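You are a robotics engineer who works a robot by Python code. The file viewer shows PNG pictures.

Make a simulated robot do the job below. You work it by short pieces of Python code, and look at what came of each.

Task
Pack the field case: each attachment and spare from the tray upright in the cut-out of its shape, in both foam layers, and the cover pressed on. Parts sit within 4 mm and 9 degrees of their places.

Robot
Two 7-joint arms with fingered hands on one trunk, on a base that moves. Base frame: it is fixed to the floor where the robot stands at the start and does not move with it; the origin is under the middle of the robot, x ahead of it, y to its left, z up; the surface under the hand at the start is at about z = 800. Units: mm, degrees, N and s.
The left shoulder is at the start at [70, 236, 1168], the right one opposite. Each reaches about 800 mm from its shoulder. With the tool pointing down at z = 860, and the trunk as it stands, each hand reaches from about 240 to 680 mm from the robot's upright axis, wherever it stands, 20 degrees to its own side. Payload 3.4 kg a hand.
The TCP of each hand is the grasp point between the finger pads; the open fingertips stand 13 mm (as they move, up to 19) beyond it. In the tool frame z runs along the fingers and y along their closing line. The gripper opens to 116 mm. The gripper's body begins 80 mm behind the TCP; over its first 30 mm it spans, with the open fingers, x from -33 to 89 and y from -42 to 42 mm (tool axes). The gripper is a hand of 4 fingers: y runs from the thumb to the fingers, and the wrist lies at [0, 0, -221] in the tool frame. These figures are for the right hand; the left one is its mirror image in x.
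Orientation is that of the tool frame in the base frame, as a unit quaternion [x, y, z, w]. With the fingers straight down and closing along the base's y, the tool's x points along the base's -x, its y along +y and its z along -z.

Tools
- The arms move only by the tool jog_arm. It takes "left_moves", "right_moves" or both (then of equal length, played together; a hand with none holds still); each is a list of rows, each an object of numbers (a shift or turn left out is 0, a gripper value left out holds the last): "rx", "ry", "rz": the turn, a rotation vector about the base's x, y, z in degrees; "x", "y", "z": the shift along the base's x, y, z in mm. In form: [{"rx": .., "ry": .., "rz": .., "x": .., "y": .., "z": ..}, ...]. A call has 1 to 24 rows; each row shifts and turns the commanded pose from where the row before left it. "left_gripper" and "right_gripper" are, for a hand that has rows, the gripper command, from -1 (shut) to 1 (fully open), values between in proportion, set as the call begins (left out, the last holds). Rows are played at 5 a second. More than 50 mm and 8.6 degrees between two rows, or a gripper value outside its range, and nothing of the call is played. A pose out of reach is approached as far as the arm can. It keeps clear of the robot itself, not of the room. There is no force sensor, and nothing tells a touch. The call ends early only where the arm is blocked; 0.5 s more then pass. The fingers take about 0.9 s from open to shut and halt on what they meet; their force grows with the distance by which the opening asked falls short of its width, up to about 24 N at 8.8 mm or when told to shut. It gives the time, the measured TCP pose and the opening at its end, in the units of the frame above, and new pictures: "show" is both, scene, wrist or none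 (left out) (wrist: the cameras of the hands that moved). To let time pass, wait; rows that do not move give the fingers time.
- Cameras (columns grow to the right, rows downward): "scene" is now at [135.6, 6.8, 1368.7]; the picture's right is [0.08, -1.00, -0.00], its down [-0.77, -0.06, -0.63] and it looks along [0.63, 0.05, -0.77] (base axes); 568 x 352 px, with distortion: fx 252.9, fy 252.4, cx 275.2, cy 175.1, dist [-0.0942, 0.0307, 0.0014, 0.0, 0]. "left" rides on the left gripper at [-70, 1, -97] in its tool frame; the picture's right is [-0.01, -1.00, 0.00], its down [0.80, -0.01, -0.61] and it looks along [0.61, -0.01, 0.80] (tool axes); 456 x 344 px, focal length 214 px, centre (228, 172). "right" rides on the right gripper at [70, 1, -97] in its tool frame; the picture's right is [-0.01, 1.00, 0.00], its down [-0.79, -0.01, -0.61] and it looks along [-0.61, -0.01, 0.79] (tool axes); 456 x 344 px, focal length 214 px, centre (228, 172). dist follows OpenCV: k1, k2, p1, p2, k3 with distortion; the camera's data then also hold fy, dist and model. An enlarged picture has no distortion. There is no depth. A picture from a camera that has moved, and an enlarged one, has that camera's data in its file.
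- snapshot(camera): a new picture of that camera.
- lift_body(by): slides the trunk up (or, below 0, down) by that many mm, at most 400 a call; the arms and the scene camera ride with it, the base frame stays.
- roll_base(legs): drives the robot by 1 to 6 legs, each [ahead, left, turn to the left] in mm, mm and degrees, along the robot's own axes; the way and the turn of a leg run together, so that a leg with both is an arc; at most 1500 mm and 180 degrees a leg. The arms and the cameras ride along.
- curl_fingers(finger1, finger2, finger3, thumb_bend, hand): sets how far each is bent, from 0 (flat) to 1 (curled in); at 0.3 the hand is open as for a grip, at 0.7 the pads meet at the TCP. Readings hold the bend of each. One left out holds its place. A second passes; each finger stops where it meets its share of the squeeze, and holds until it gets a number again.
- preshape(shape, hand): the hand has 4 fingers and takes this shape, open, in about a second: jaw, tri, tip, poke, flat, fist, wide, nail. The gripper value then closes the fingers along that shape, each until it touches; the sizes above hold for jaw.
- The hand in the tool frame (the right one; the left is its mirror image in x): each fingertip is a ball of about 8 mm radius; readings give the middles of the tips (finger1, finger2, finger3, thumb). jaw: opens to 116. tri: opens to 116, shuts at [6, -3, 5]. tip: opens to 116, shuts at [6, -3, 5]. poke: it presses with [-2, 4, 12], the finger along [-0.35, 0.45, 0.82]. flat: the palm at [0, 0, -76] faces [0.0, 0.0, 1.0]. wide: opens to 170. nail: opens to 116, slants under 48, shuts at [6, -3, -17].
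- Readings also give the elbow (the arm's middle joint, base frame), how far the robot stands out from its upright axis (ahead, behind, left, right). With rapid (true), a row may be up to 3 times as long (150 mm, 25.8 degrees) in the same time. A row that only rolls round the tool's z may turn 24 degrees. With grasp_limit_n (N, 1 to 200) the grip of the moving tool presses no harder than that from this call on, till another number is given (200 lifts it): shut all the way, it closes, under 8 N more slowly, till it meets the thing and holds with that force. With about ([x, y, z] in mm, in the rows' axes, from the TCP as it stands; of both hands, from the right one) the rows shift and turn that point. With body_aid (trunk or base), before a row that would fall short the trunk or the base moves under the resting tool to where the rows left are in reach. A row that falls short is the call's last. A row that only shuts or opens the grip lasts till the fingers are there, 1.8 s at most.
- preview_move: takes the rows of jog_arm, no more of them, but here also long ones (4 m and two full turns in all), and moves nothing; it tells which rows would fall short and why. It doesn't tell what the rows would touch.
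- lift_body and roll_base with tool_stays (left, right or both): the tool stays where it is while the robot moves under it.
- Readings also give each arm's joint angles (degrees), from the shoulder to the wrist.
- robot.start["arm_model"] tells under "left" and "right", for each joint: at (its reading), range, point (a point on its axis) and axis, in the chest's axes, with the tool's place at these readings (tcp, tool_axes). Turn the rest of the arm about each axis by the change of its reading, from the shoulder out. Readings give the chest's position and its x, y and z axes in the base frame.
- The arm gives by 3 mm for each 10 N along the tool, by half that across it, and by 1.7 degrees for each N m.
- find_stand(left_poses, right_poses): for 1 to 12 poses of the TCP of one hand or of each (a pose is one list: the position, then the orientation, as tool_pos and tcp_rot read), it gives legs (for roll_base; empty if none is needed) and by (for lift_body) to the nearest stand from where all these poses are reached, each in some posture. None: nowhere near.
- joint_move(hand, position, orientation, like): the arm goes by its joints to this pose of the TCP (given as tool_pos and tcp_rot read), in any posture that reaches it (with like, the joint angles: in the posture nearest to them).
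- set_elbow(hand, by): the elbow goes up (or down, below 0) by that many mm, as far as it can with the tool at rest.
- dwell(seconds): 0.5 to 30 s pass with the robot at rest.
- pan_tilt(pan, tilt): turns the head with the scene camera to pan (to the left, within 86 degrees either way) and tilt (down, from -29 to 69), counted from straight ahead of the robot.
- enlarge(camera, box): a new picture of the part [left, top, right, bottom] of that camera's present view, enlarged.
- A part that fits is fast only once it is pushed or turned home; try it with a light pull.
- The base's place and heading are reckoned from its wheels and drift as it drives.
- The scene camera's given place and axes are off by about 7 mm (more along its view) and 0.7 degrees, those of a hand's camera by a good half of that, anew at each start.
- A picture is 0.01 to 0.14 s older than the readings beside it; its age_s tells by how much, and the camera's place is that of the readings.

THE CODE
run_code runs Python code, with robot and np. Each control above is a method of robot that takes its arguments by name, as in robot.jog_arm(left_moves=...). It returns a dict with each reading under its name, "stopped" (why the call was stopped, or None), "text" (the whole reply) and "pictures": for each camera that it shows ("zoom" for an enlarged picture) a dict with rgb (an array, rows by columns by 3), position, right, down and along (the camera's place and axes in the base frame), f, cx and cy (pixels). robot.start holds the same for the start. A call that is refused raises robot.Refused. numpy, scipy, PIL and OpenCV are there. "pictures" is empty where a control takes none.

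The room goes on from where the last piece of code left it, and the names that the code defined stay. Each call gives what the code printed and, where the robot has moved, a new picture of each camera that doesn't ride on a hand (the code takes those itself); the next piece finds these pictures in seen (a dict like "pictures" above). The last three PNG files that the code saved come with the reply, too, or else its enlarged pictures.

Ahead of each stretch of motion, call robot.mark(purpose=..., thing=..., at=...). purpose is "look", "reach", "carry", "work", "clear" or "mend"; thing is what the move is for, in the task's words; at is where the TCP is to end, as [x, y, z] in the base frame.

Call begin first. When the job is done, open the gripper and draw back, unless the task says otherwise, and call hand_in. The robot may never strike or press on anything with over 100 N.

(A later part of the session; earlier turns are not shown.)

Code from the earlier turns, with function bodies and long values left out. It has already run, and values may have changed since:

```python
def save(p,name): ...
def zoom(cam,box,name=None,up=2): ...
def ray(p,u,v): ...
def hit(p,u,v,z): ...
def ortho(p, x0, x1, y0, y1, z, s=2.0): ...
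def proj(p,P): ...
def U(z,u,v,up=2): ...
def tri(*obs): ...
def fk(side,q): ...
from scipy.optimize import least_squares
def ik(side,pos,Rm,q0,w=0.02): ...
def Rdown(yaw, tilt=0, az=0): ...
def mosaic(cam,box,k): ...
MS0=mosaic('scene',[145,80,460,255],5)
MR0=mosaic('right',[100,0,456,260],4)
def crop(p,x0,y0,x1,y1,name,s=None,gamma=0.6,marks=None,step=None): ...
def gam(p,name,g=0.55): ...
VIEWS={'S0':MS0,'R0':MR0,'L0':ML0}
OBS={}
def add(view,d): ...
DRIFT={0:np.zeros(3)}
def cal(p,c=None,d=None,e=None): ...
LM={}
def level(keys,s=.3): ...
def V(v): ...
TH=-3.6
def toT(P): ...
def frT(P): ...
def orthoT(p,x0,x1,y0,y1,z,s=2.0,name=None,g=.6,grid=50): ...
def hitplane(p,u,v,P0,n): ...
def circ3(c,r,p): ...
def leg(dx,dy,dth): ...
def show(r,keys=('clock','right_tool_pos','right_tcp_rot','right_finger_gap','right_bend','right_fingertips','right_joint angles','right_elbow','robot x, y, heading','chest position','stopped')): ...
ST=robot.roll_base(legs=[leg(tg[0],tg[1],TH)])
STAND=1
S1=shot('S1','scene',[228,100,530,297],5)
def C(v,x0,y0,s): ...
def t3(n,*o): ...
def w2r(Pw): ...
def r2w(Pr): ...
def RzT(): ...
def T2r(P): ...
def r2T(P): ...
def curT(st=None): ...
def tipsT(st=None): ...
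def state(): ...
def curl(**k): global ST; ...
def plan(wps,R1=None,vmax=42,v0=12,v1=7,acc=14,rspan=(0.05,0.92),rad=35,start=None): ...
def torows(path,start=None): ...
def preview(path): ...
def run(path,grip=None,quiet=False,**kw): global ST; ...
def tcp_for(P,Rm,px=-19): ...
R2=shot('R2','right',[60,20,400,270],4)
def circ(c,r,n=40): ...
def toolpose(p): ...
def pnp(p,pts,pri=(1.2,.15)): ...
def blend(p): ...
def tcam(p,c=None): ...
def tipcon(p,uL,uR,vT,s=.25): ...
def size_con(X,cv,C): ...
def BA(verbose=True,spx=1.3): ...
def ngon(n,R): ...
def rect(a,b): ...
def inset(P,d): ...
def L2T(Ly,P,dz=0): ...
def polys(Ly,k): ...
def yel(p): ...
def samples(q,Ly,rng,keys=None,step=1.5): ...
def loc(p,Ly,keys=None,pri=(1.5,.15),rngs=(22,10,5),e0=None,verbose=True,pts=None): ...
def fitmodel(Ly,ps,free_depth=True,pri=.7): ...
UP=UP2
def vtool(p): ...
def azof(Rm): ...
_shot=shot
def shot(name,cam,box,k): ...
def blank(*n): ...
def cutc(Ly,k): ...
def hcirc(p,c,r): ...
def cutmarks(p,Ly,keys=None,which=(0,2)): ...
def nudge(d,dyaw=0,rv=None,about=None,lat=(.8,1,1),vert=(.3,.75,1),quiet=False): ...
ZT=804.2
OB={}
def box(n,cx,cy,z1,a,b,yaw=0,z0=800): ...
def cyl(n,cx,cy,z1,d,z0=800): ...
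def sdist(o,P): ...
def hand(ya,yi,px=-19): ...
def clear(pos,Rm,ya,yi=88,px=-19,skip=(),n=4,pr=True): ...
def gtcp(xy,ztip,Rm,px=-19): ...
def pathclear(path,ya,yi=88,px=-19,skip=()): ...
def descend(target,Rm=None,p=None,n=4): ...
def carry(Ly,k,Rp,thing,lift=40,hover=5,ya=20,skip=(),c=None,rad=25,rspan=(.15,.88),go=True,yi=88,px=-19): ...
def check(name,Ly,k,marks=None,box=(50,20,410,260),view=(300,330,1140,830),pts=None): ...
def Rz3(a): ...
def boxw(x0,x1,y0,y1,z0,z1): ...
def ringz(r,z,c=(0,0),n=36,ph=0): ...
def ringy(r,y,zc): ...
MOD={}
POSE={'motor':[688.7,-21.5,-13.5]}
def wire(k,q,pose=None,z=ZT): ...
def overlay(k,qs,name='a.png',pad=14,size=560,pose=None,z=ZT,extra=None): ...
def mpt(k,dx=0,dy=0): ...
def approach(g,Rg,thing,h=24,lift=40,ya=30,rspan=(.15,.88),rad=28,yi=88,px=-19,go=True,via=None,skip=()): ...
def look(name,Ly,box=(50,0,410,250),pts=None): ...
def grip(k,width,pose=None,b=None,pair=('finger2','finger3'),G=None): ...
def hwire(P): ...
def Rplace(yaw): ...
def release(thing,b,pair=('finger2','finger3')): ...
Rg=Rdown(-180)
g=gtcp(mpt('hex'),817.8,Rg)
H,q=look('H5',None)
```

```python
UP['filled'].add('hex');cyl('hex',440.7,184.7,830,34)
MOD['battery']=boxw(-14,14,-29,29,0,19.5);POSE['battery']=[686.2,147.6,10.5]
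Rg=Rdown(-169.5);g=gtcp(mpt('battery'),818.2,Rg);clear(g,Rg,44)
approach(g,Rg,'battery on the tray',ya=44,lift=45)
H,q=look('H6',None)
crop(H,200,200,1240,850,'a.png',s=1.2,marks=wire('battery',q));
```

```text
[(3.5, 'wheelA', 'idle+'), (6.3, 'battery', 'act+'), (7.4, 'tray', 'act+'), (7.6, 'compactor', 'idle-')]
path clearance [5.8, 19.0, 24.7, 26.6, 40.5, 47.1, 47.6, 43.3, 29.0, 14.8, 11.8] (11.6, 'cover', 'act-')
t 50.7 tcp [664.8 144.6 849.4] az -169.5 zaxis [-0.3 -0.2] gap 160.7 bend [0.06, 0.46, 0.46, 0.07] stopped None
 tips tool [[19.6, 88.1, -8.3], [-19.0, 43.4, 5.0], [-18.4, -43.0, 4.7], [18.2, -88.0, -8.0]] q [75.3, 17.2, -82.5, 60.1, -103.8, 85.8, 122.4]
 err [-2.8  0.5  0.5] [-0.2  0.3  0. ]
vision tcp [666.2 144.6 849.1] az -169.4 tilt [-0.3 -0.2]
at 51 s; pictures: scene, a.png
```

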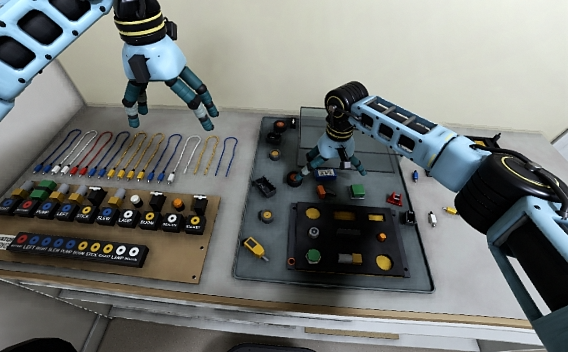

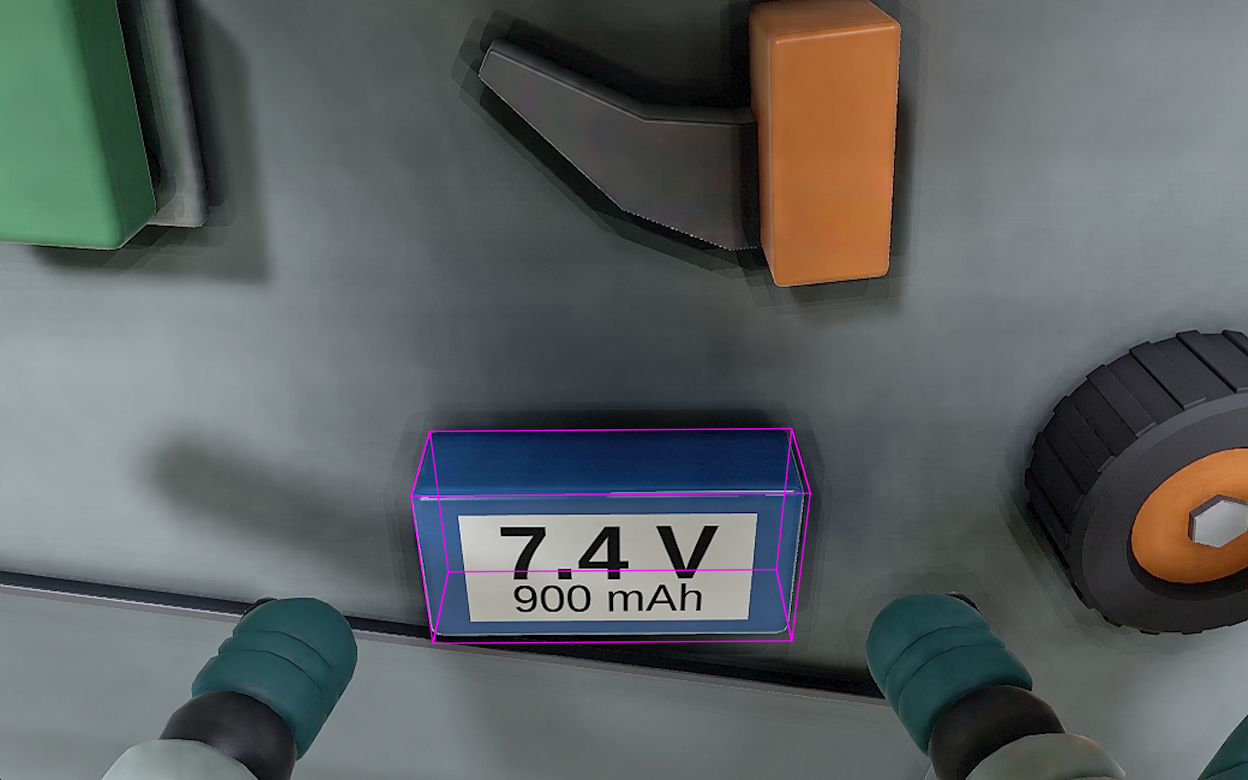

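```python
POSE['battery']=[685.8,147.2,10.5]
descend(gtcp(mpt('battery'),818.0,Rg),Rg,H)
grip('battery',57.5);del OB['battery']
carry(UP,'battery',Rplace(0),'battery to its cut-out in the upper layer',ya=35,lift=42,hover=6)
P=check('P6',UP,'battery',hwire)
```

```text
shift [  0.9  -0.9 -24.4] turn [ 0.  -0.  -0.1]
t 51.9 tcp [667.2 143.  824.9] az -169.5 zaxis [-0.2 -0.3] gap 160.7 bend [0.06, 0.46, 0.46, 0.07] stopped None
 tips tool [[19.6, 88.1, -8.3], [-19.0, 43.4, 5.0], [-18.4, -43.0, 4.7], [18.2, -88.0, -8.0]] q [73.2, 16.1, -83.4, 57.4, -104.8, 83.0, 121.2]
 err [ 1.5 -0.7 -0.1] [-0.1 -0.1  0.1]
t 52.8 tcp [667.3 142.9 825.2] az -169.5 zaxis [-0.2 -0.1] gap 160.7 bend [0.05, 0.51, 0.52, 0.07] stopped None
 tips tool [[19.6, 88.1, -8.3], [-19.7, 35.2, 6.1], [-19.1, -33.8, 6.4], [18.2, -88.0, -8.0]] q [73.2, 16.1, -83.4, 57.4, -104.8, 83.0, 121.2]
pinch gap 53.0 for width 57.5
held [-19.1   0.9  20.9]
path clearance [6.5, 11.2, 26.3, 26.9, 26.7, 33.2, 24.2, 15.5] (13.6, 'upper', 'act+')
t 54.9 tcp [538.8 103.6 843.6] az 179.8 zaxis [-0.2 -0. ] gap 160.7 bend [0.05, 0.51, 0.52, 0.07] stopped None
 tips tool [[19.6, 88.1, -8.3], [-19.7, 35.2, 6.1], [-19.1, -33.8, 6.4], [18.2, -88.0, -8.0]] q [70.1, 42.6, -84.2, 104.6, -105.9, 86.3, 152.3]
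 err [ 1.3  0.1 -2.2] [ 0.1 -0.  -0.2]
loc n 74 med|r| 0.11 e [ 0.01  0.29 -0.36 -0.01 -0.    0.09] {'servo': 17, 'sw_far': 18, 'battery': 39}
vision tcp [539.  103.6 844.4] az 179.8 tilt [-0.3 -0. ] | bottom - cut [1.4 0.1 4.6]
at 55 s; pictures: scene, a.png
```

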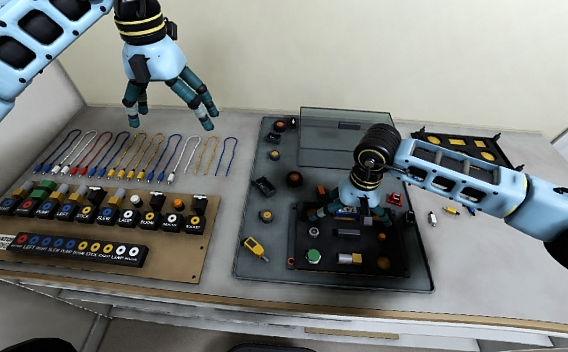

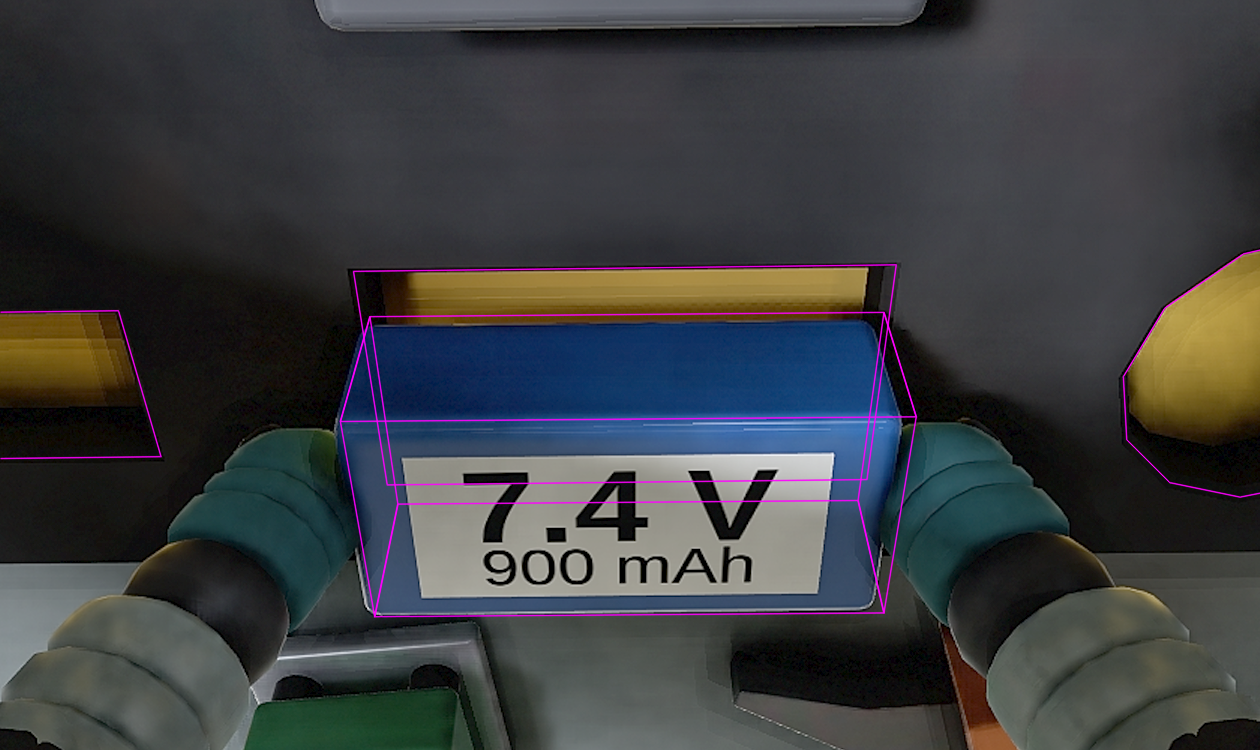

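```python
nudge([-1.5,.6,-10.4],quiet=True)
release('battery',0.47)
```

```text
t 57.0 tcp [536.4 104.  834. ] az 180.0 zaxis [-0.5 -0. ] gap 160.7 bend [0.05, 0.46, 0.46, 0.07] stopped None
 tips tool [[19.6, 88.1, -8.3], [-19.5, 42.7, 5.2], [-19.7, -41.9, 4.0], [18.2, -88.0, -8.0]] q [69.2, 42.3, -84.7, 104.1, -106.9, 85.3, 152.4]
at 57 s; pictures: scene, b.png
```

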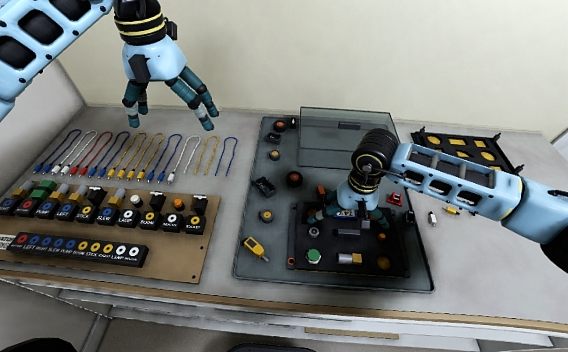

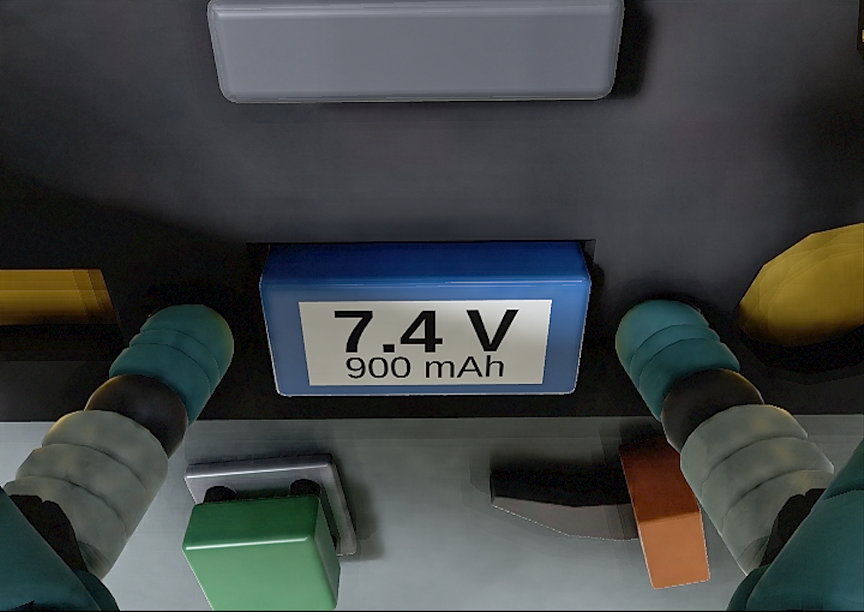

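```python
UP['filled'].add('battery');box('battery',556.6,104.3,829,28,58,0)
MOD['sw']=[ringz(16.8,0),ringz(16.8,18.5),ringz(2.7,19,n=6)];POSE['sw']=[537.8,297.3,0]
Rg=Rdown(-158);g=gtcp(mpt('sw'),817.6,Rg);clear(g,Rg,43)
approach(g,Rg,'small wheel on the tray',ya=43,lift=35)
H,q=look('H7',UP)
crop(H,0,0,1440,900,'a.png',s=1,marks=wire('sw',q));
```

```text
[(5.2, 'upper', 'idle-'), (6.8, 'tray', 'act+'), (9.3, 'hammer', 'idle+'), (10.0, 'strips', 'act-')]
path clearance [5.6, 12.5, 22.9, 27.9, 37.0, 34.0, 32.2, 30.0, 25.8] (22.9, 'battery', 'act-')
t 60.3 tcp [519.1 290.7 849.3] az -158.2 zaxis [0.3 0.2] gap 160.7 bend [0.06, 0.46, 0.47, 0.07] stopped None
 tips tool [[19.6, 88.1, -8.3], [-18.7, 41.9, 4.8], [-19.7, -41.9, 4.0], [18.2, -88.0, -8.0]] q [72.3, 9.3, -87.1, 86.9, -107.9, 88.8, 146.0]
 err [-1.1  0.5  1. ] [ 0.2 -0.3 -0.2]
loc n 10 med|r| 0.05 e [ 0.08 -0.14  0.03  0.    0.    0.  ] {'sw_far': 10}
vision tcp [519.5 290.1 848.6] az -158.2 tilt [0.3 0.1]
at 60 s; pictures: scene, a.png
```

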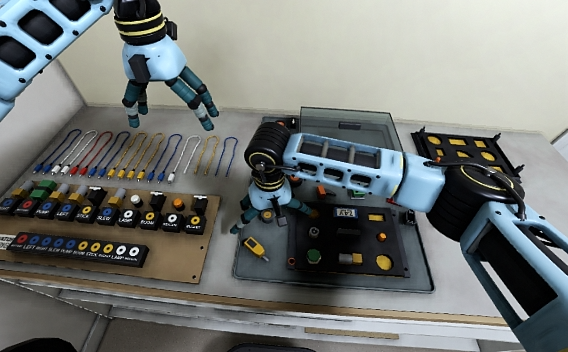

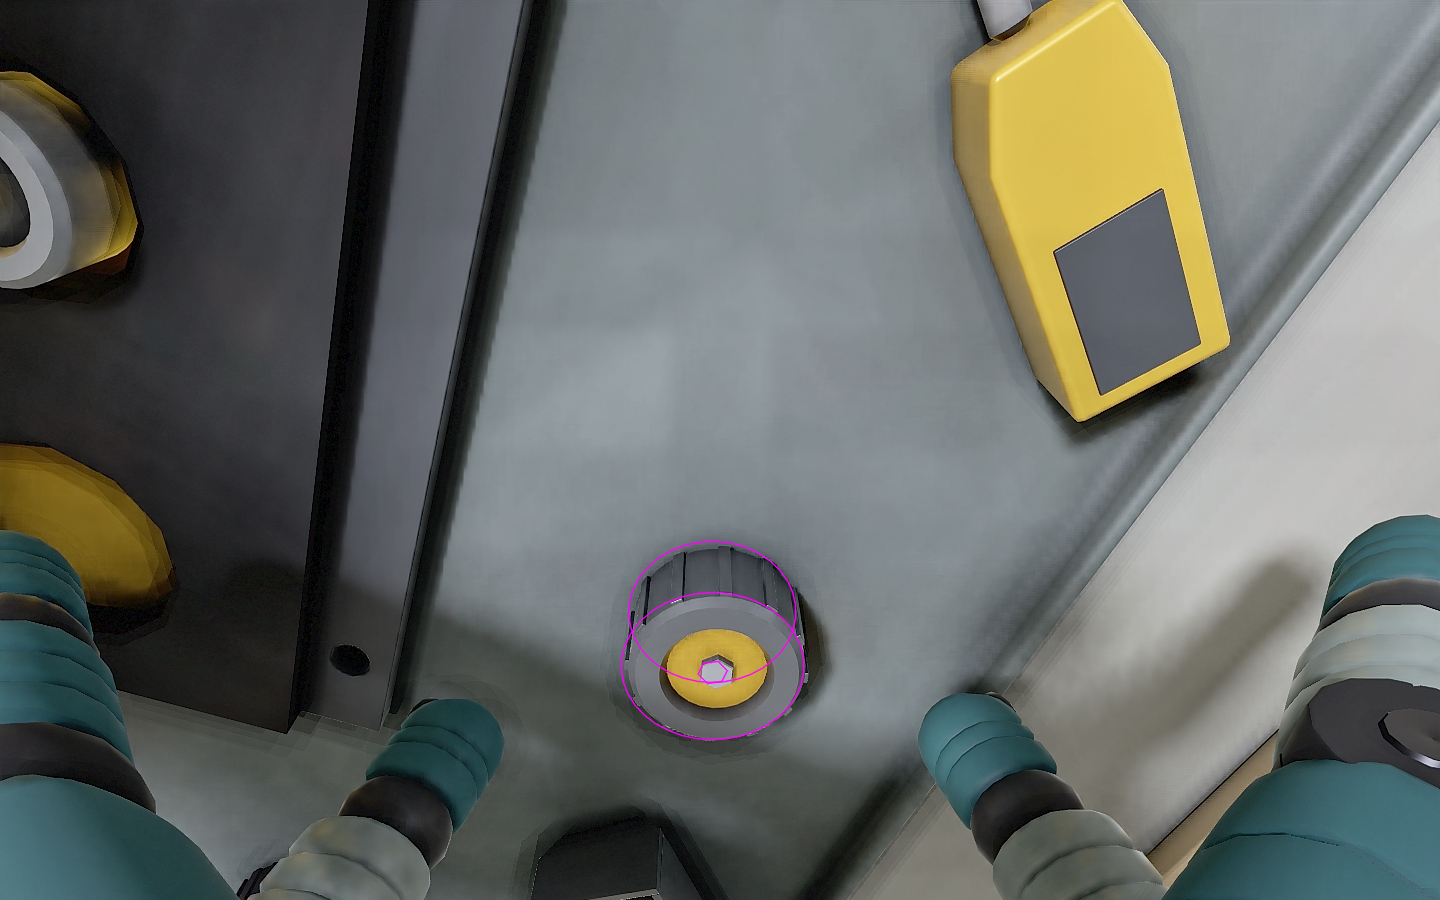

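```python
POSE['sw']=list(toT(hit(q,716,673,ZT+19))[:2])+[0];print(POSE['sw'])
descend(gtcp(mpt('sw'),817.6,Rg),Rg,H)
grip('sw',33.5);del OB['sw2']
carry(UP,'sw_near',Rdown(-135),'small wheel to its cut-out in the upper layer',ya=23,lift=52,hover=6)
P=check('P7',UP,'sw_near',hwire)
```

```text
[np.float64(537.7586654344111), np.float64(298.0392887150933), 0]
shift [  0.6   0.8 -24.3] turn [-0.   0.   0.2]
t 61.6 tcp [520.3 290.9 824.5] az -157.7 zaxis [0.2 0.1] gap 160.7 bend [0.06, 0.46, 0.47, 0.07] stopped None
 tips tool [[19.6, 88.1, -8.3], [-18.7, 41.9, 4.8], [-19.7, -41.9, 4.0], [18.2, -88.0, -8.0]] q [70.3, 8.6, -88.8, 84.5, -109.7, 86.2, 144.5]
 err [ 0.6 -0.5 -0.5] [-0.1  0.1  0.3]
t 62.8 tcp [520.7 290.1 824.3] az -157.7 zaxis [ 0.5 -0. ] gap 160.7 bend [0.05, 0.59, 0.59, 0.07] stopped None
 tips tool [[19.6, 88.1, -8.3], [-19.6, 21.4, 8.3], [-19.0, -22.6, 8.4], [18.2, -88.0, -8.0]] q [70.4, 8.6, -88.8, 84.6, -109.7, 86.2, 144.6]
pinch gap 28.0 for width 33.5
held [-18.6   1.   20.2]
path clearance [8.5, 16.6, 32.5, 44.8, 41.6, 34.0, 26.9, 22.4, 23.9, 33.8, 34.8, 23.0, 14.1] (12.3, 'upper', 'act+')
t 66.7 tcp [430.2  10.7 844.1] az -135.3 zaxis [-0.3  0.1] gap 160.7 bend [0.05, 0.6, 0.59, 0.07] stopped None
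 tips tool [[19.6, 88.1, -8.3], [-19.6, 21.4, 8.3], [-19.0, -22.6, 8.4], [18.2, -88.0, -8.0]] q [66.4, 72.4, -87.2, 132.7, -108.6, 80.4, 107.3]
 err [ 2.2  0.1 -0.9] [ 0.1  0.3 -0.3]
loc n 26 med|r| 0.24 e [ 0.88 -0.28  1.45  0.01  0.   -0.  ] {'sw_near': 26}
vision tcp [429.8  11.5 843.3] az -135.2 tilt [-0.3  0.1] | bottom - cut [1.7 0.9 4.2]
at 67 s; pictures: scene, a.png
```

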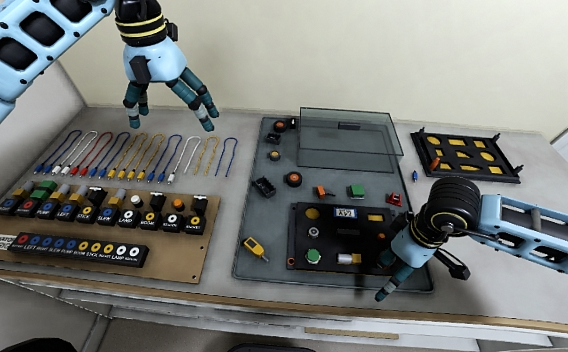

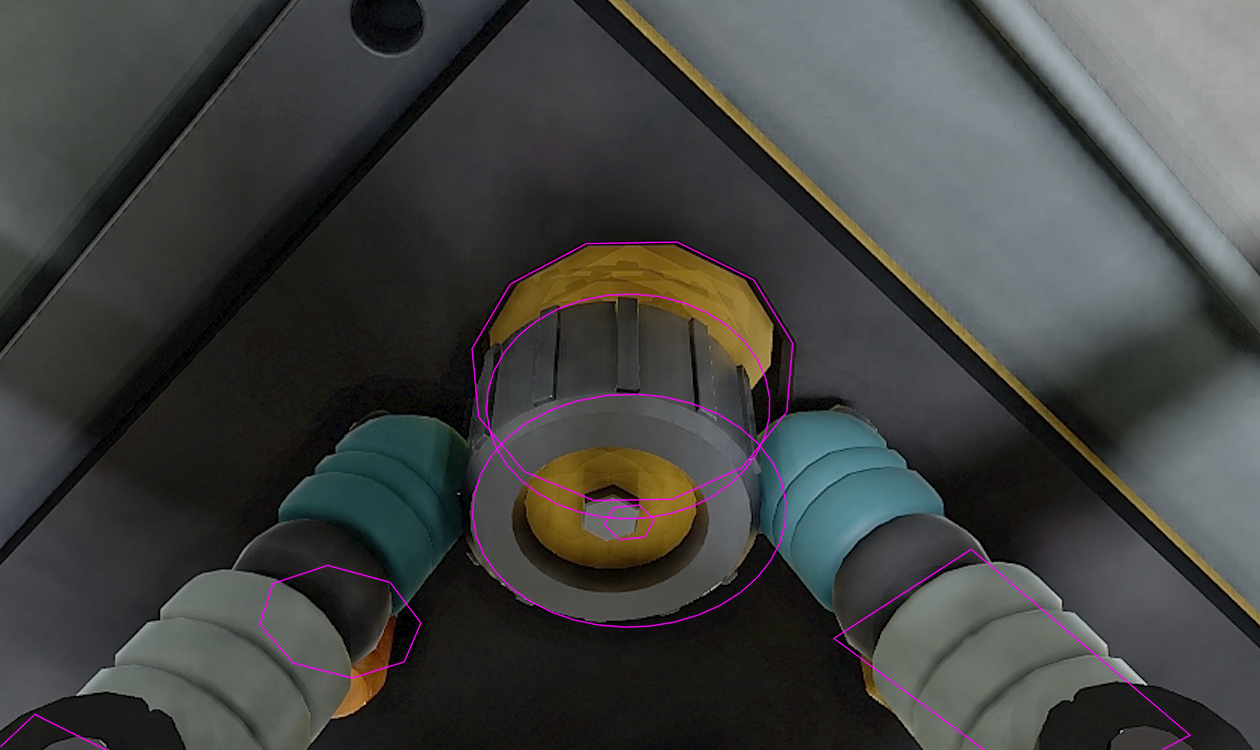

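```python
nudge([-2.7,.7,-7.8],quiet=True)
release('small wheel',0.54)
bp=r2T([106.4,245,0]);print('base',bp)
for z in (200,260):
    print(z,[ (toT(hit(V('R2'),u,v,z))-bp)[:2] for u,v in ((1175,207),(1230,215),(1275,237),(1300,270),(1307,310),(1040,633),(1105,628))])
for z in (60,120,180): print(z,(toT(hit(V('R2'),1182,188,z))-bp)[:2],(toT(hit(V('R2'),1225,208,z))-bp)[:2])
crop(R2,1020,150,1360,680,'a.png',s=1.8);
```

```text
t 68.8 tcp [426.7  11.6 837.9] az -135.3 zaxis [-0.3  0.1] gap 160.7 bend [0.06, 0.54, 0.54, 0.07] stopped None
 tips tool [[19.6, 88.1, -8.3], [-18.5, 32.4, 4.3], [-19.0, -31.4, 4.9], [18.2, -88.0, -8.0]] q [65.4, 72.3, -87.8, 132.6, -109.9, 79.6, 107.7]
base [ 90.7 247.6   0. ]
200 [array([ -90.8, -214.6]), array([-139.9, -207.8]), array([-185.7, -189.6]), array([-219.5, -161.7]), array([-241.4, -126.3]), array([-95.1, 250.5]), array([-169.6,  244. ])]
260 [array([ -57.7, -228.5]), array([-102.9, -222.1]), array([-145.2, -205.3]), array([-176.4, -179.6]), array([-196.6, -146.9]), array([-61.6, 200.6]), array([-130.3,  194.7])]
60 [-169.  -199.8] [-218.6 -180.9]
120 [-135.8 -212.4] [-182.1 -194.8]
180 [-102.6 -225.1] [-145.6 -208.7]
at 69 s; pictures: scene, b.png, a.png
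```

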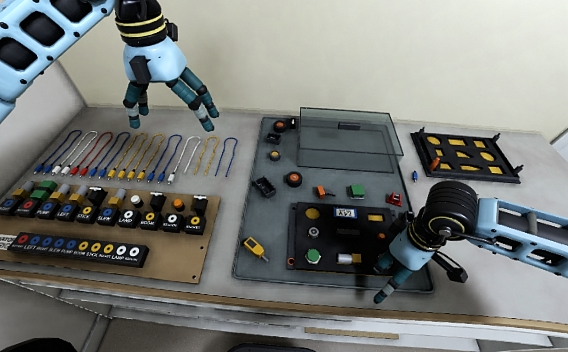

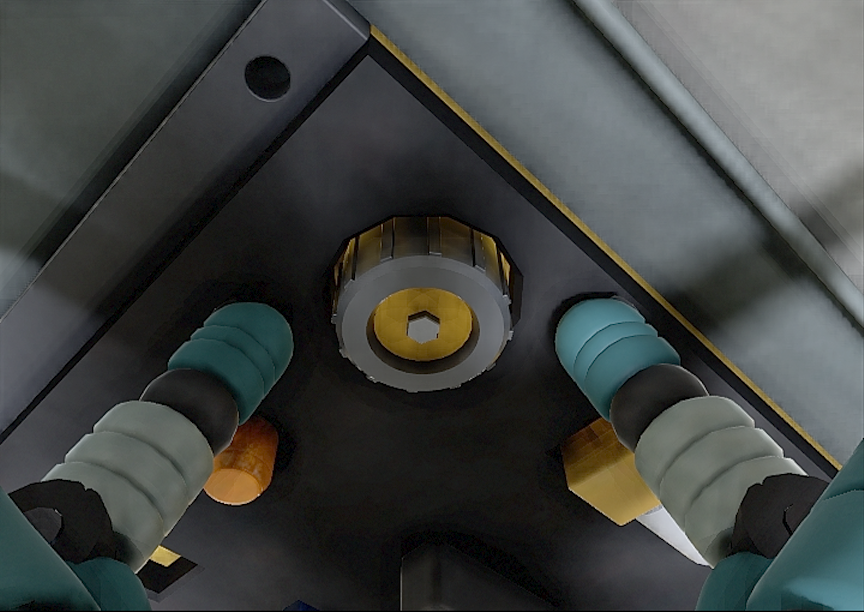

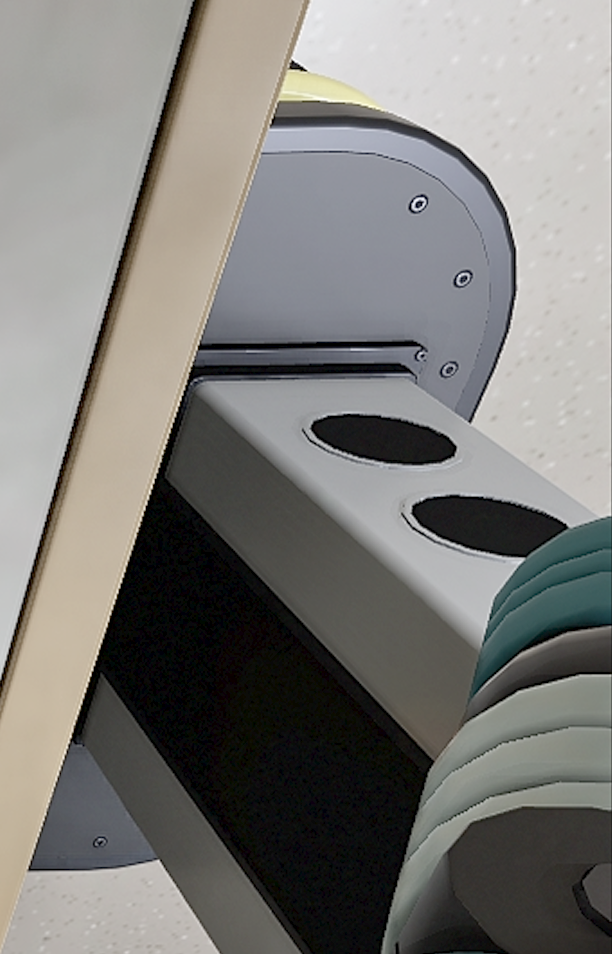

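```python
UP['filled'].add('sw_near');cyl('sw_near',440.5,24.5,829,34)
p0,R0=curT()
robot.mark(purpose='reach',thing='large wheel at the back of the tray',at=T2r([886,292,825]).tolist())
run(plan([p0+[0,0,60],p0+[-10,-40,160]],None,v0=8,v1=14,acc=14))
def baseT():
    b=ST['robot x, y, heading'];return r2T([b[0],b[1],0])[:2],b[2]+DRIFT[STAND][2]-TH
def drive(goals):
    """goals: list of (x',y',heading') in the table frame"""
    global ST,STAND
    p,h=baseT();legs=[]
    for x,y,hh in goals:
        d=Rz3(-h)[:2,:2]@(np.array([x,y])-p);legs.append(leg(d[0],d[1],hh-h));p,h=np.array([x,y],float),hh
    print('legs',np.round(legs,1))
    ST=robot.roll_base(legs=legs);DRIFT[STAND+1]=DRIFT[STAND].copy();STAND+=1
    print(ST['stopped'],ST['robot x, y, heading'],baseT(),ST['clock'])
print(baseT())
drive([(60,190,0),(68,125,90)])
ST=robot.pan_tilt(pan=-86,tilt=56);state();print(ST['stands out'])
```

```text
t 70.8 tcp [414.1 -27.9 996.6] az -135.3 zaxis [-0.2  0.2] gap 160.7 bend [0.06, 0.54, 0.54, 0.07] stopped None
 tips tool [[19.6, 88.1, -8.3], [-19.2, 31.0, 4.1], [-19.0, -31.4, 4.9], [18.2, -88.0, -8.0]] q [80.7, 84.1, -69.0, 138.3, -81.7, 98.4, 100.2]
 err [-2.6  0.5 -1.3] [ 0.1 -0.1 -0. ]
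(array([ 90.7, 247.6]), np.float64(0.36194780473898014))
legs [[-30.9 -57.5  -0.4]
 [-44.8 -57.3  90. ]]
None [72.9, 121.1, 83.8] (array([ 65.6, 121.7]), np.float64(87.66194780473897)) 75.9
t 77.9 tcp [357.1 437.7 996.6] az -48.1 zaxis [-0.2 -0.3] gap 160.7 bend [0.06, 0.54, 0.54, 0.07] stopped None
 tips tool [[19.6, 88.1, -8.3], [-19.2, 31.0, 4.1], [-19.0, -31.4, 4.9], [18.2, -88.0, -8.0]] q [80.8, 84.1, -69.0, 138.2, -81.6, 98.5, 100.2]
[564.0, 263.0, 485.0, 572.0]
at 78 s; pictures: scene
```

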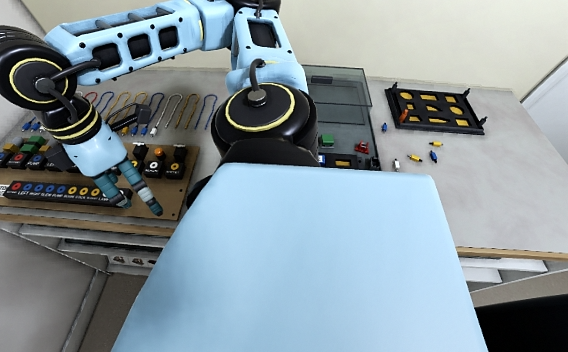

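```python
L2=_shot('L2','left',[170,20,456,260],3);gam(L2,'a.png',.7)
S2=shot('S2','scene',[300,55,530,185],5);gam(S2,'b.png')
R5=shot('R5','right',[0,0,456,300],2.5);gam(R5,'c.png',.7)
```

```text
at 78 s; pictures: a.png, b.png, c.png
```

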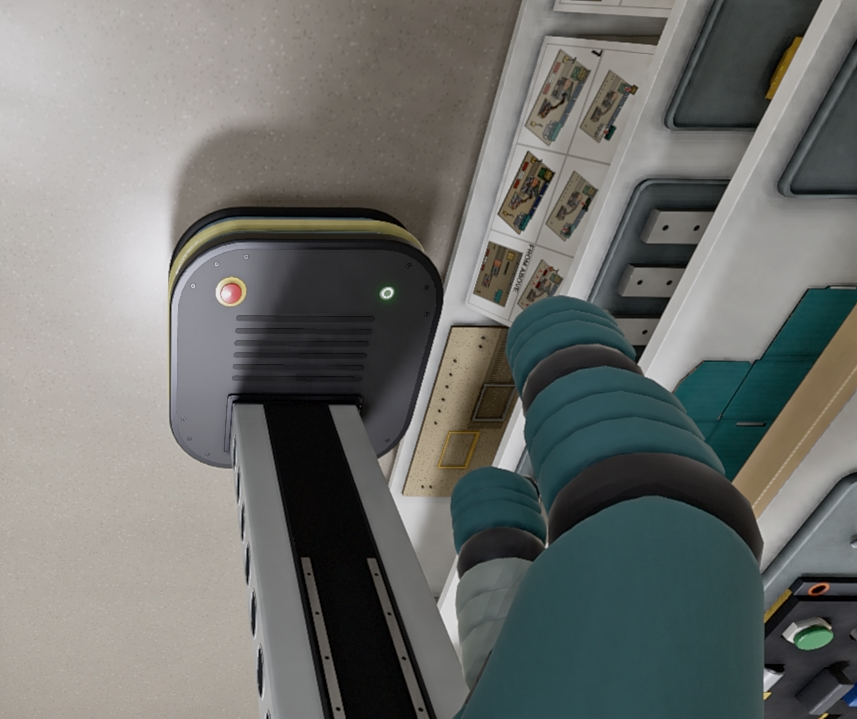

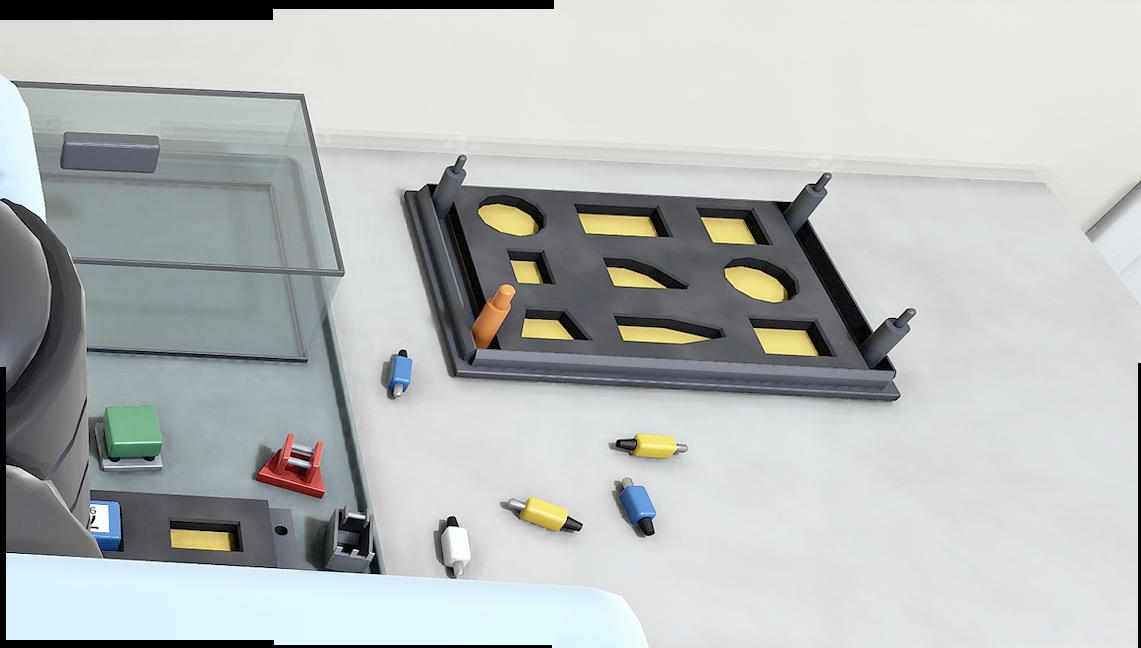

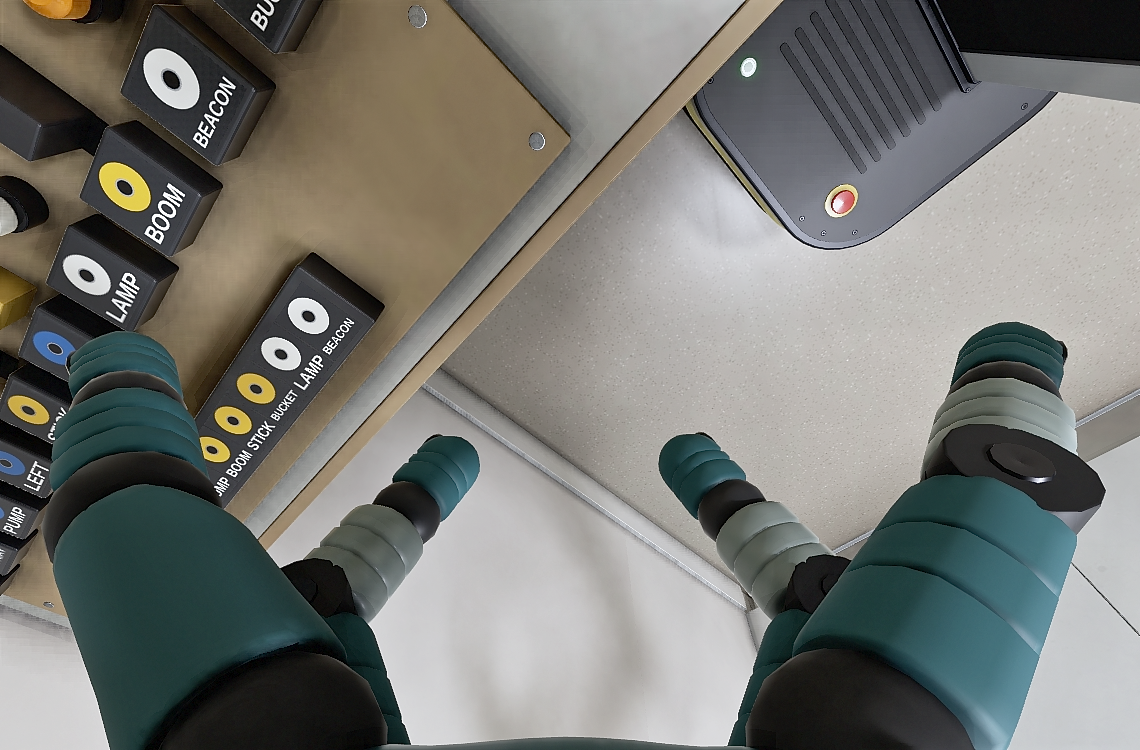

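```python
VIEWS['S2']=S2;VIEWS['L2']=L2
add('S2',dict(hBR=(281,530),uBR=(268,501),cvbFR=(306,361),cvtFR=(344,273),cvtBR=(304,94),caseFL=(453,372),caseFR=(900,395),pinFL=(508,289),pinBL=(463,158),pinFR=(911,311),pinBR=(828,175),
 ltFL=(523,336),ltFR=(592,340),ltBL=(523,309),ltBR=(566,310),lhFL=(622,340),lhBL=(615,315),lrFL=(610,285),lrBL=(604,257),plugY=(687,448),plugW1=(461,577),plugW2=(451,516),unFL=(172,547),unFR=(244,552),unBR=(240,523),unBL=(169,519)))
add('L2',dict(hFL=(819,589)))
def reloc(p,pts,verbose=True):
    """drift of this stand from picks of known table-frame points"""
    X=frT(np.array([a for a,_ in pts],float));uv=np.array([b for _,b in pts],float);d0=DRIFT[p['stand']].copy()
    def f(x): return np.r_[(proj(cal(p,d=x[:3],e=x[3:]),X)-uv).ravel()/1.5,(x[:3]-d0)/[20,20,2],x[3:6]/.8,x[6:]/.1]
    s=least_squares(f,np.r_[d0,np.zeros(6)],loss='soft_l1',f_scale=2);DRIFT[p['stand']]=s.x[:3];p['e']=s.x[3:]
    with np.printoptions(precision=2): print('drift',s.x[:3],'e',s.x[3:],'res',np.round(np.linalg.norm(s.fun[:2*len(pts)].reshape(-1,2),axis=1)*1.5,1))
reloc(S2,[(toT(LM[k]),o['S2']) for k,o in OBS.items() if 'S2' in o])
print(baseT(),proj(cal(L2),LM['hFL']))
bp,bh=baseT();qL=cal(L2)
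for z in (60,80,100): print('shelf',z,toT(hit(qL,521,0,z)),toT(hit(qL,388,480,z)))
for z in (100,200,235,260): print('base',z,[(Rz3(-bh)@(toT(hit(qL,u,v,z))-np.r_[bp,0]))[:2] for u,v in ((443,290),(416,410),(168,290),(168,420),(300,207),(300,240))])
print('led',Rz3(-bh)@(toT(tri((qL,387,293),(cal(R5),749,67))[0])-np.r_[bp,0]),'stop',Rz3(-bh)@(toT(tri((qL,231,292),(cal(R5),842,200))[0])-np.r_[bp,0]))
save(dict(rgb=np.zeros((4,4,3),np.uint8)),'a.png')
```

```text
drift [ 7.42 -5.3   2.83] e [ 0.   -0.01  0.01 -0.    0.   -0.01] res [1.1 0.7 1.5 0.3 0.8 0.7 2.1 1.2 1.1 1.9 1.3 0.8 2.  1.3 0.6 0.7 1.8 2.3 3.1 0.8 0.1 2.4 1.9 0.7 0.4 1.5]
(array([ 66.6, 123.7]), np.float64(90.13431211857377)) [[813.8 587.2]]
shelf 60 [356.9 630.   60. ] [ 356.1 -268.2   60. ]
shelf 80 [348.1 630.6  80. ] [ 347.3 -251.7   80. ]
shelf 100 [339.3 631.2 100. ] [ 338.5 -235.2  100. ]
base 100 [array([  82.7, -276.7]), array([-174.3, -289.2]), array([ 79.1, 216.5]), array([-202.9,  216. ]), array([225.3,  -2. ]), array([170.6,  -9. ])]
base 200 [array([ 124.8, -232.4]), array([-108.7, -243.7]), array([121.5, 215.7]), array([-134.7,  215.3]), array([254.3,  17.2]), array([204.6,  10.9])]
base 235 [array([ 139.5, -216.9]), array([ -85.8, -227.8]), array([136.3, 215.4]), array([-110.8,  215.1]), array([264.5,  23.9]), array([216.5,  17.8])]
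base 260 [array([ 150. , -205.8]), array([ -69.4, -216.4]), array([146.9, 215.2]), array([-93.8, 214.9]), array([271.8,  28.7]), array([225.1,  22.8])]
led [ 141.7 -123.   254.3] stop [140.7 118.  252.4]
at 78 s; pictures: none, as the robot has not moved
```

```python
drive([(116,127,90)])
S3=shot('S3','scene',[330,55,540,185],4);S3['stand']=STAND
LO=dict(c=np.array([813.3,-305.0,817.0]),yaw=0.,depth=9.3,ch=(1.2,1.5),filled=set(),cuts={})
orthoT(cal(S2,e=S2['e']),715,915,-435,-175,817,5,'b.png',grid=10)
def clear4(pos,Rm,y,skip=(),n=4): return clear(pos,Rm,y,y,skip=skip,n=n)
MOD['wheel']=[ringz(21.8,0),ringz(21.8,20),ringz(3.5,20.3,n=6)];POSE['wheel']=list(toT(LM['wheelB'])[:2])+[0];print(toT(LM['wheelB']),toT(LM['wheelA']))
box('rimL',655,355,812,560,8);box('rimB',935,140,812,8,430)
Rg=Rdown(-90);g=np.r_[POSE['wheel'][:2],818.5+6.5];clear4(g,Rg,32)
p0,_=curT();hov=g+[0,0,34]
path=plan([np.r_[hov[:2]+[-60,25],950],np.r_[hov[:2],935],hov],Rg,v0=14,v1=4,acc=12,rad=40,rspan=(0,.7));pathclear(path,32,32);preview(path)
```

```text
legs [[  3.3 -49.4  -0.1]]
stopped in leg 1: the robot was blocked (the scanner: something stands in the base's way); the commanded pose is now the measured one [93.2, 125.7, 83.6] (array([ 86.3, 130.5]), np.float64(90.03431211857377)) 80.8
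[887.9 291.6 822.4] [662. 235. 825.]
[(5.4, 'rimB', 'act-'), (5.5, 'medium', 'act+'), (6.1, 'wheelB', 'act+'), (7.5, 'servo', 'idle-')]
path clearance [181.7, 177.7, 169.0, 154.2, 146.8, 147.0, 140.3, 132.0, 124.9, 121.5, 113.5, 101.9, 89.5, 56.3, 28.4, 18.7, 18.4, 18.4] (18.4, 'wall', 'act-')
18 rows; every row is in reach
right fingertips at the last pose, as now bent (base frame): [[818.0, 187.0, 866.0], [879.0, 219.0, 853.0], [940.0, 212.0, 854.0], [993.0, 167.0, 867.0]]
at 81 s; pictures: scene, b.png
```

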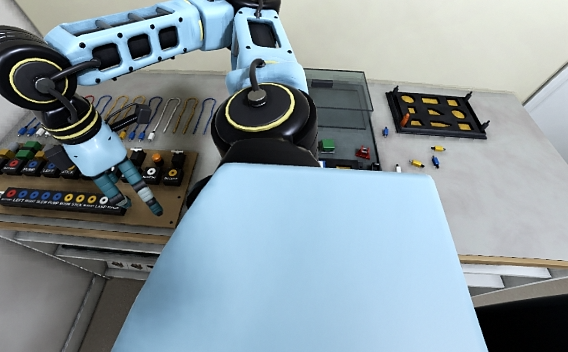

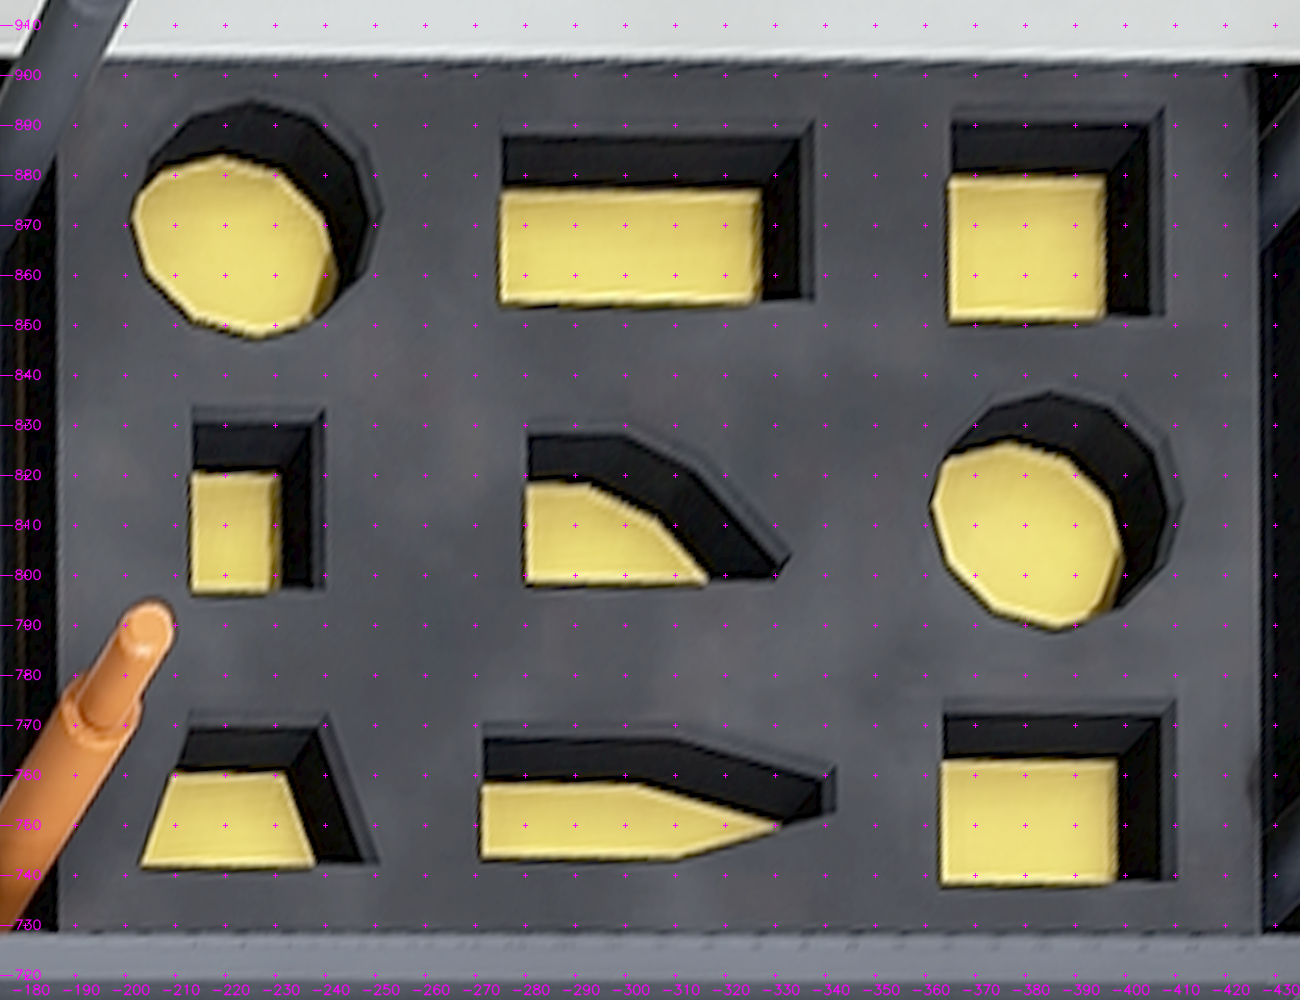

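```python
c0=np.array([813.3,-306.0])
LO['c']=np.r_[c0,817.0]
def ab(*pts): return np.array(pts,float)-c0
LO['cuts']=dict(wheel_far=ngon(12,24.6)+[58,80],wide=rect(36,62.5)+[58,0],compactor=rect(42.5,42.5)+[58,-80],narrow=rect(36,26.5)+[0.8,80],
 ripper=ab((798,-280.3),(831,-280.3),(831,-299.5),(823,-314.5),(804,-333),(798,-331)),wheel_mid=ngon(12,24.6)+[0,-80],
 red=ab((741.5,-203),(772.3,-212.5),(772.3,-240),(741.5,-250.5)),hammer=ab((743,-271),(770,-271),(770,-310),(761.5,-342),(752,-342),(743,-310)),medium=rect(36,46)+[-57.5,-80])
MS0['e']=VIEWS['S0']['e']
fitmodel(LO,[MS0,S1,S2,MR0],pri=1.0)
def relocY(p,Ly,rngs=(25,10,5),verbose=True):
    """drift of this stand from the yellow floors"""
    d0=DRIFT[p['stand']].copy();x=np.r_[d0,np.zeros(6)]
    for rng in rngs:
        S=samples(cal(p,d=x[:3],e=x[3:]),Ly,rng)
        X=frT(np.array([s[4] for s in S]));N=np.array([s[5] for s in S]);Uo=np.array([s[6] for s in S])
        f=lambda x:np.r_[((proj(cal(p,d=x[:3],e=x[3:]),X)-Uo)*N).sum(1)/2.5,(x[:3]-d0)/[10,10,.7],x[3:6]/.8,x[6:]/.1]
        x=least_squares(f,x,loss='cauchy',f_scale=max(.6,rng/10)).x
    DRIFT[p['stand']]=x[:3];p['e']=x[3:]
    with np.printoptions(precision=2): print('n',len(S),'med %.2f'%np.median(np.abs(f(x)[:len(S)]*2.5)),'drift',d0,'->',x[:3],'e',x[3:],'base',baseT())
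yel(S3);relocY(S3,LO,rngs=(6,4,3))
q3=cal(S3,e=S3['e']);crop(S3,150,100,700,400,'a.png',marks=cutmarks(S3,LO,which=(0,))+[proj(q3,LM[k]) for k in ('pinFL','pinFR','pinBL','pinBR')])
L3=_shot('L3','left',[170,20,456,260],2);qL=cal(L3);crop(L3,0,0,572,480,'b.png',s=1.5);
Rg=Rdown(-90,4,5);g=np.r_[POSE['wheel'][:2],818.7]-Rg@[0,0,6.5]
print(robot.preview_move(right_moves=torows([(g+[0,0,100],Rg),(g,Rg)]))['text'])
```

```text
depth 9.505966700214627
wheel_far [58.7 80. ] [49.5 49.2]
wide [58.5  0.3] [35.9 61.3]
compactor [ 58.3 -80. ] [42.  41.5]
narrow [ 0.8 80.4] [36.1 24.8]
ripper [ 0.4 -1. ] [32.3 54. ]
wheel_mid [  0.6 -79.9] [49.5 48.7]
red [-57.1  79.8] [30.  47.5]
hammer [-57.2  -1.9] [26.1 70.8]
medium [-57.4 -80.2] [36.  45.7]
[array([ 0.32,  0.67,  0.05, -0.02,  0.02,  0.  ]), array([-0.33,  0.17,  0.11, -0.  ,  0.02,  0.04]), array([-0.21,  0.33, -0.03, -0.02,  0.03, -0.01]), array([-0.23,  0.08,  1.1 ,  0.03,  0.04, -0.02])]
n 605 med 0.07 drift [ 7.42 -5.3   2.83] -> [ 6.81 -5.21  2.84] e [-0.    0.03  0.03 -0.01  0.01 -0.  ] base (array([ 85.64, 130.58]), np.float64(90.03794139779161))
every row is in reach
right fingertips at the last pose, as now bent (base frame): [[818.0, 187.0, 826.0], [880.0, 218.0, 817.0], [941.0, 211.0, 822.0], [992.0, 167.0, 839.0]]
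at 81 s; pictures: scene, a.png, b.png
```

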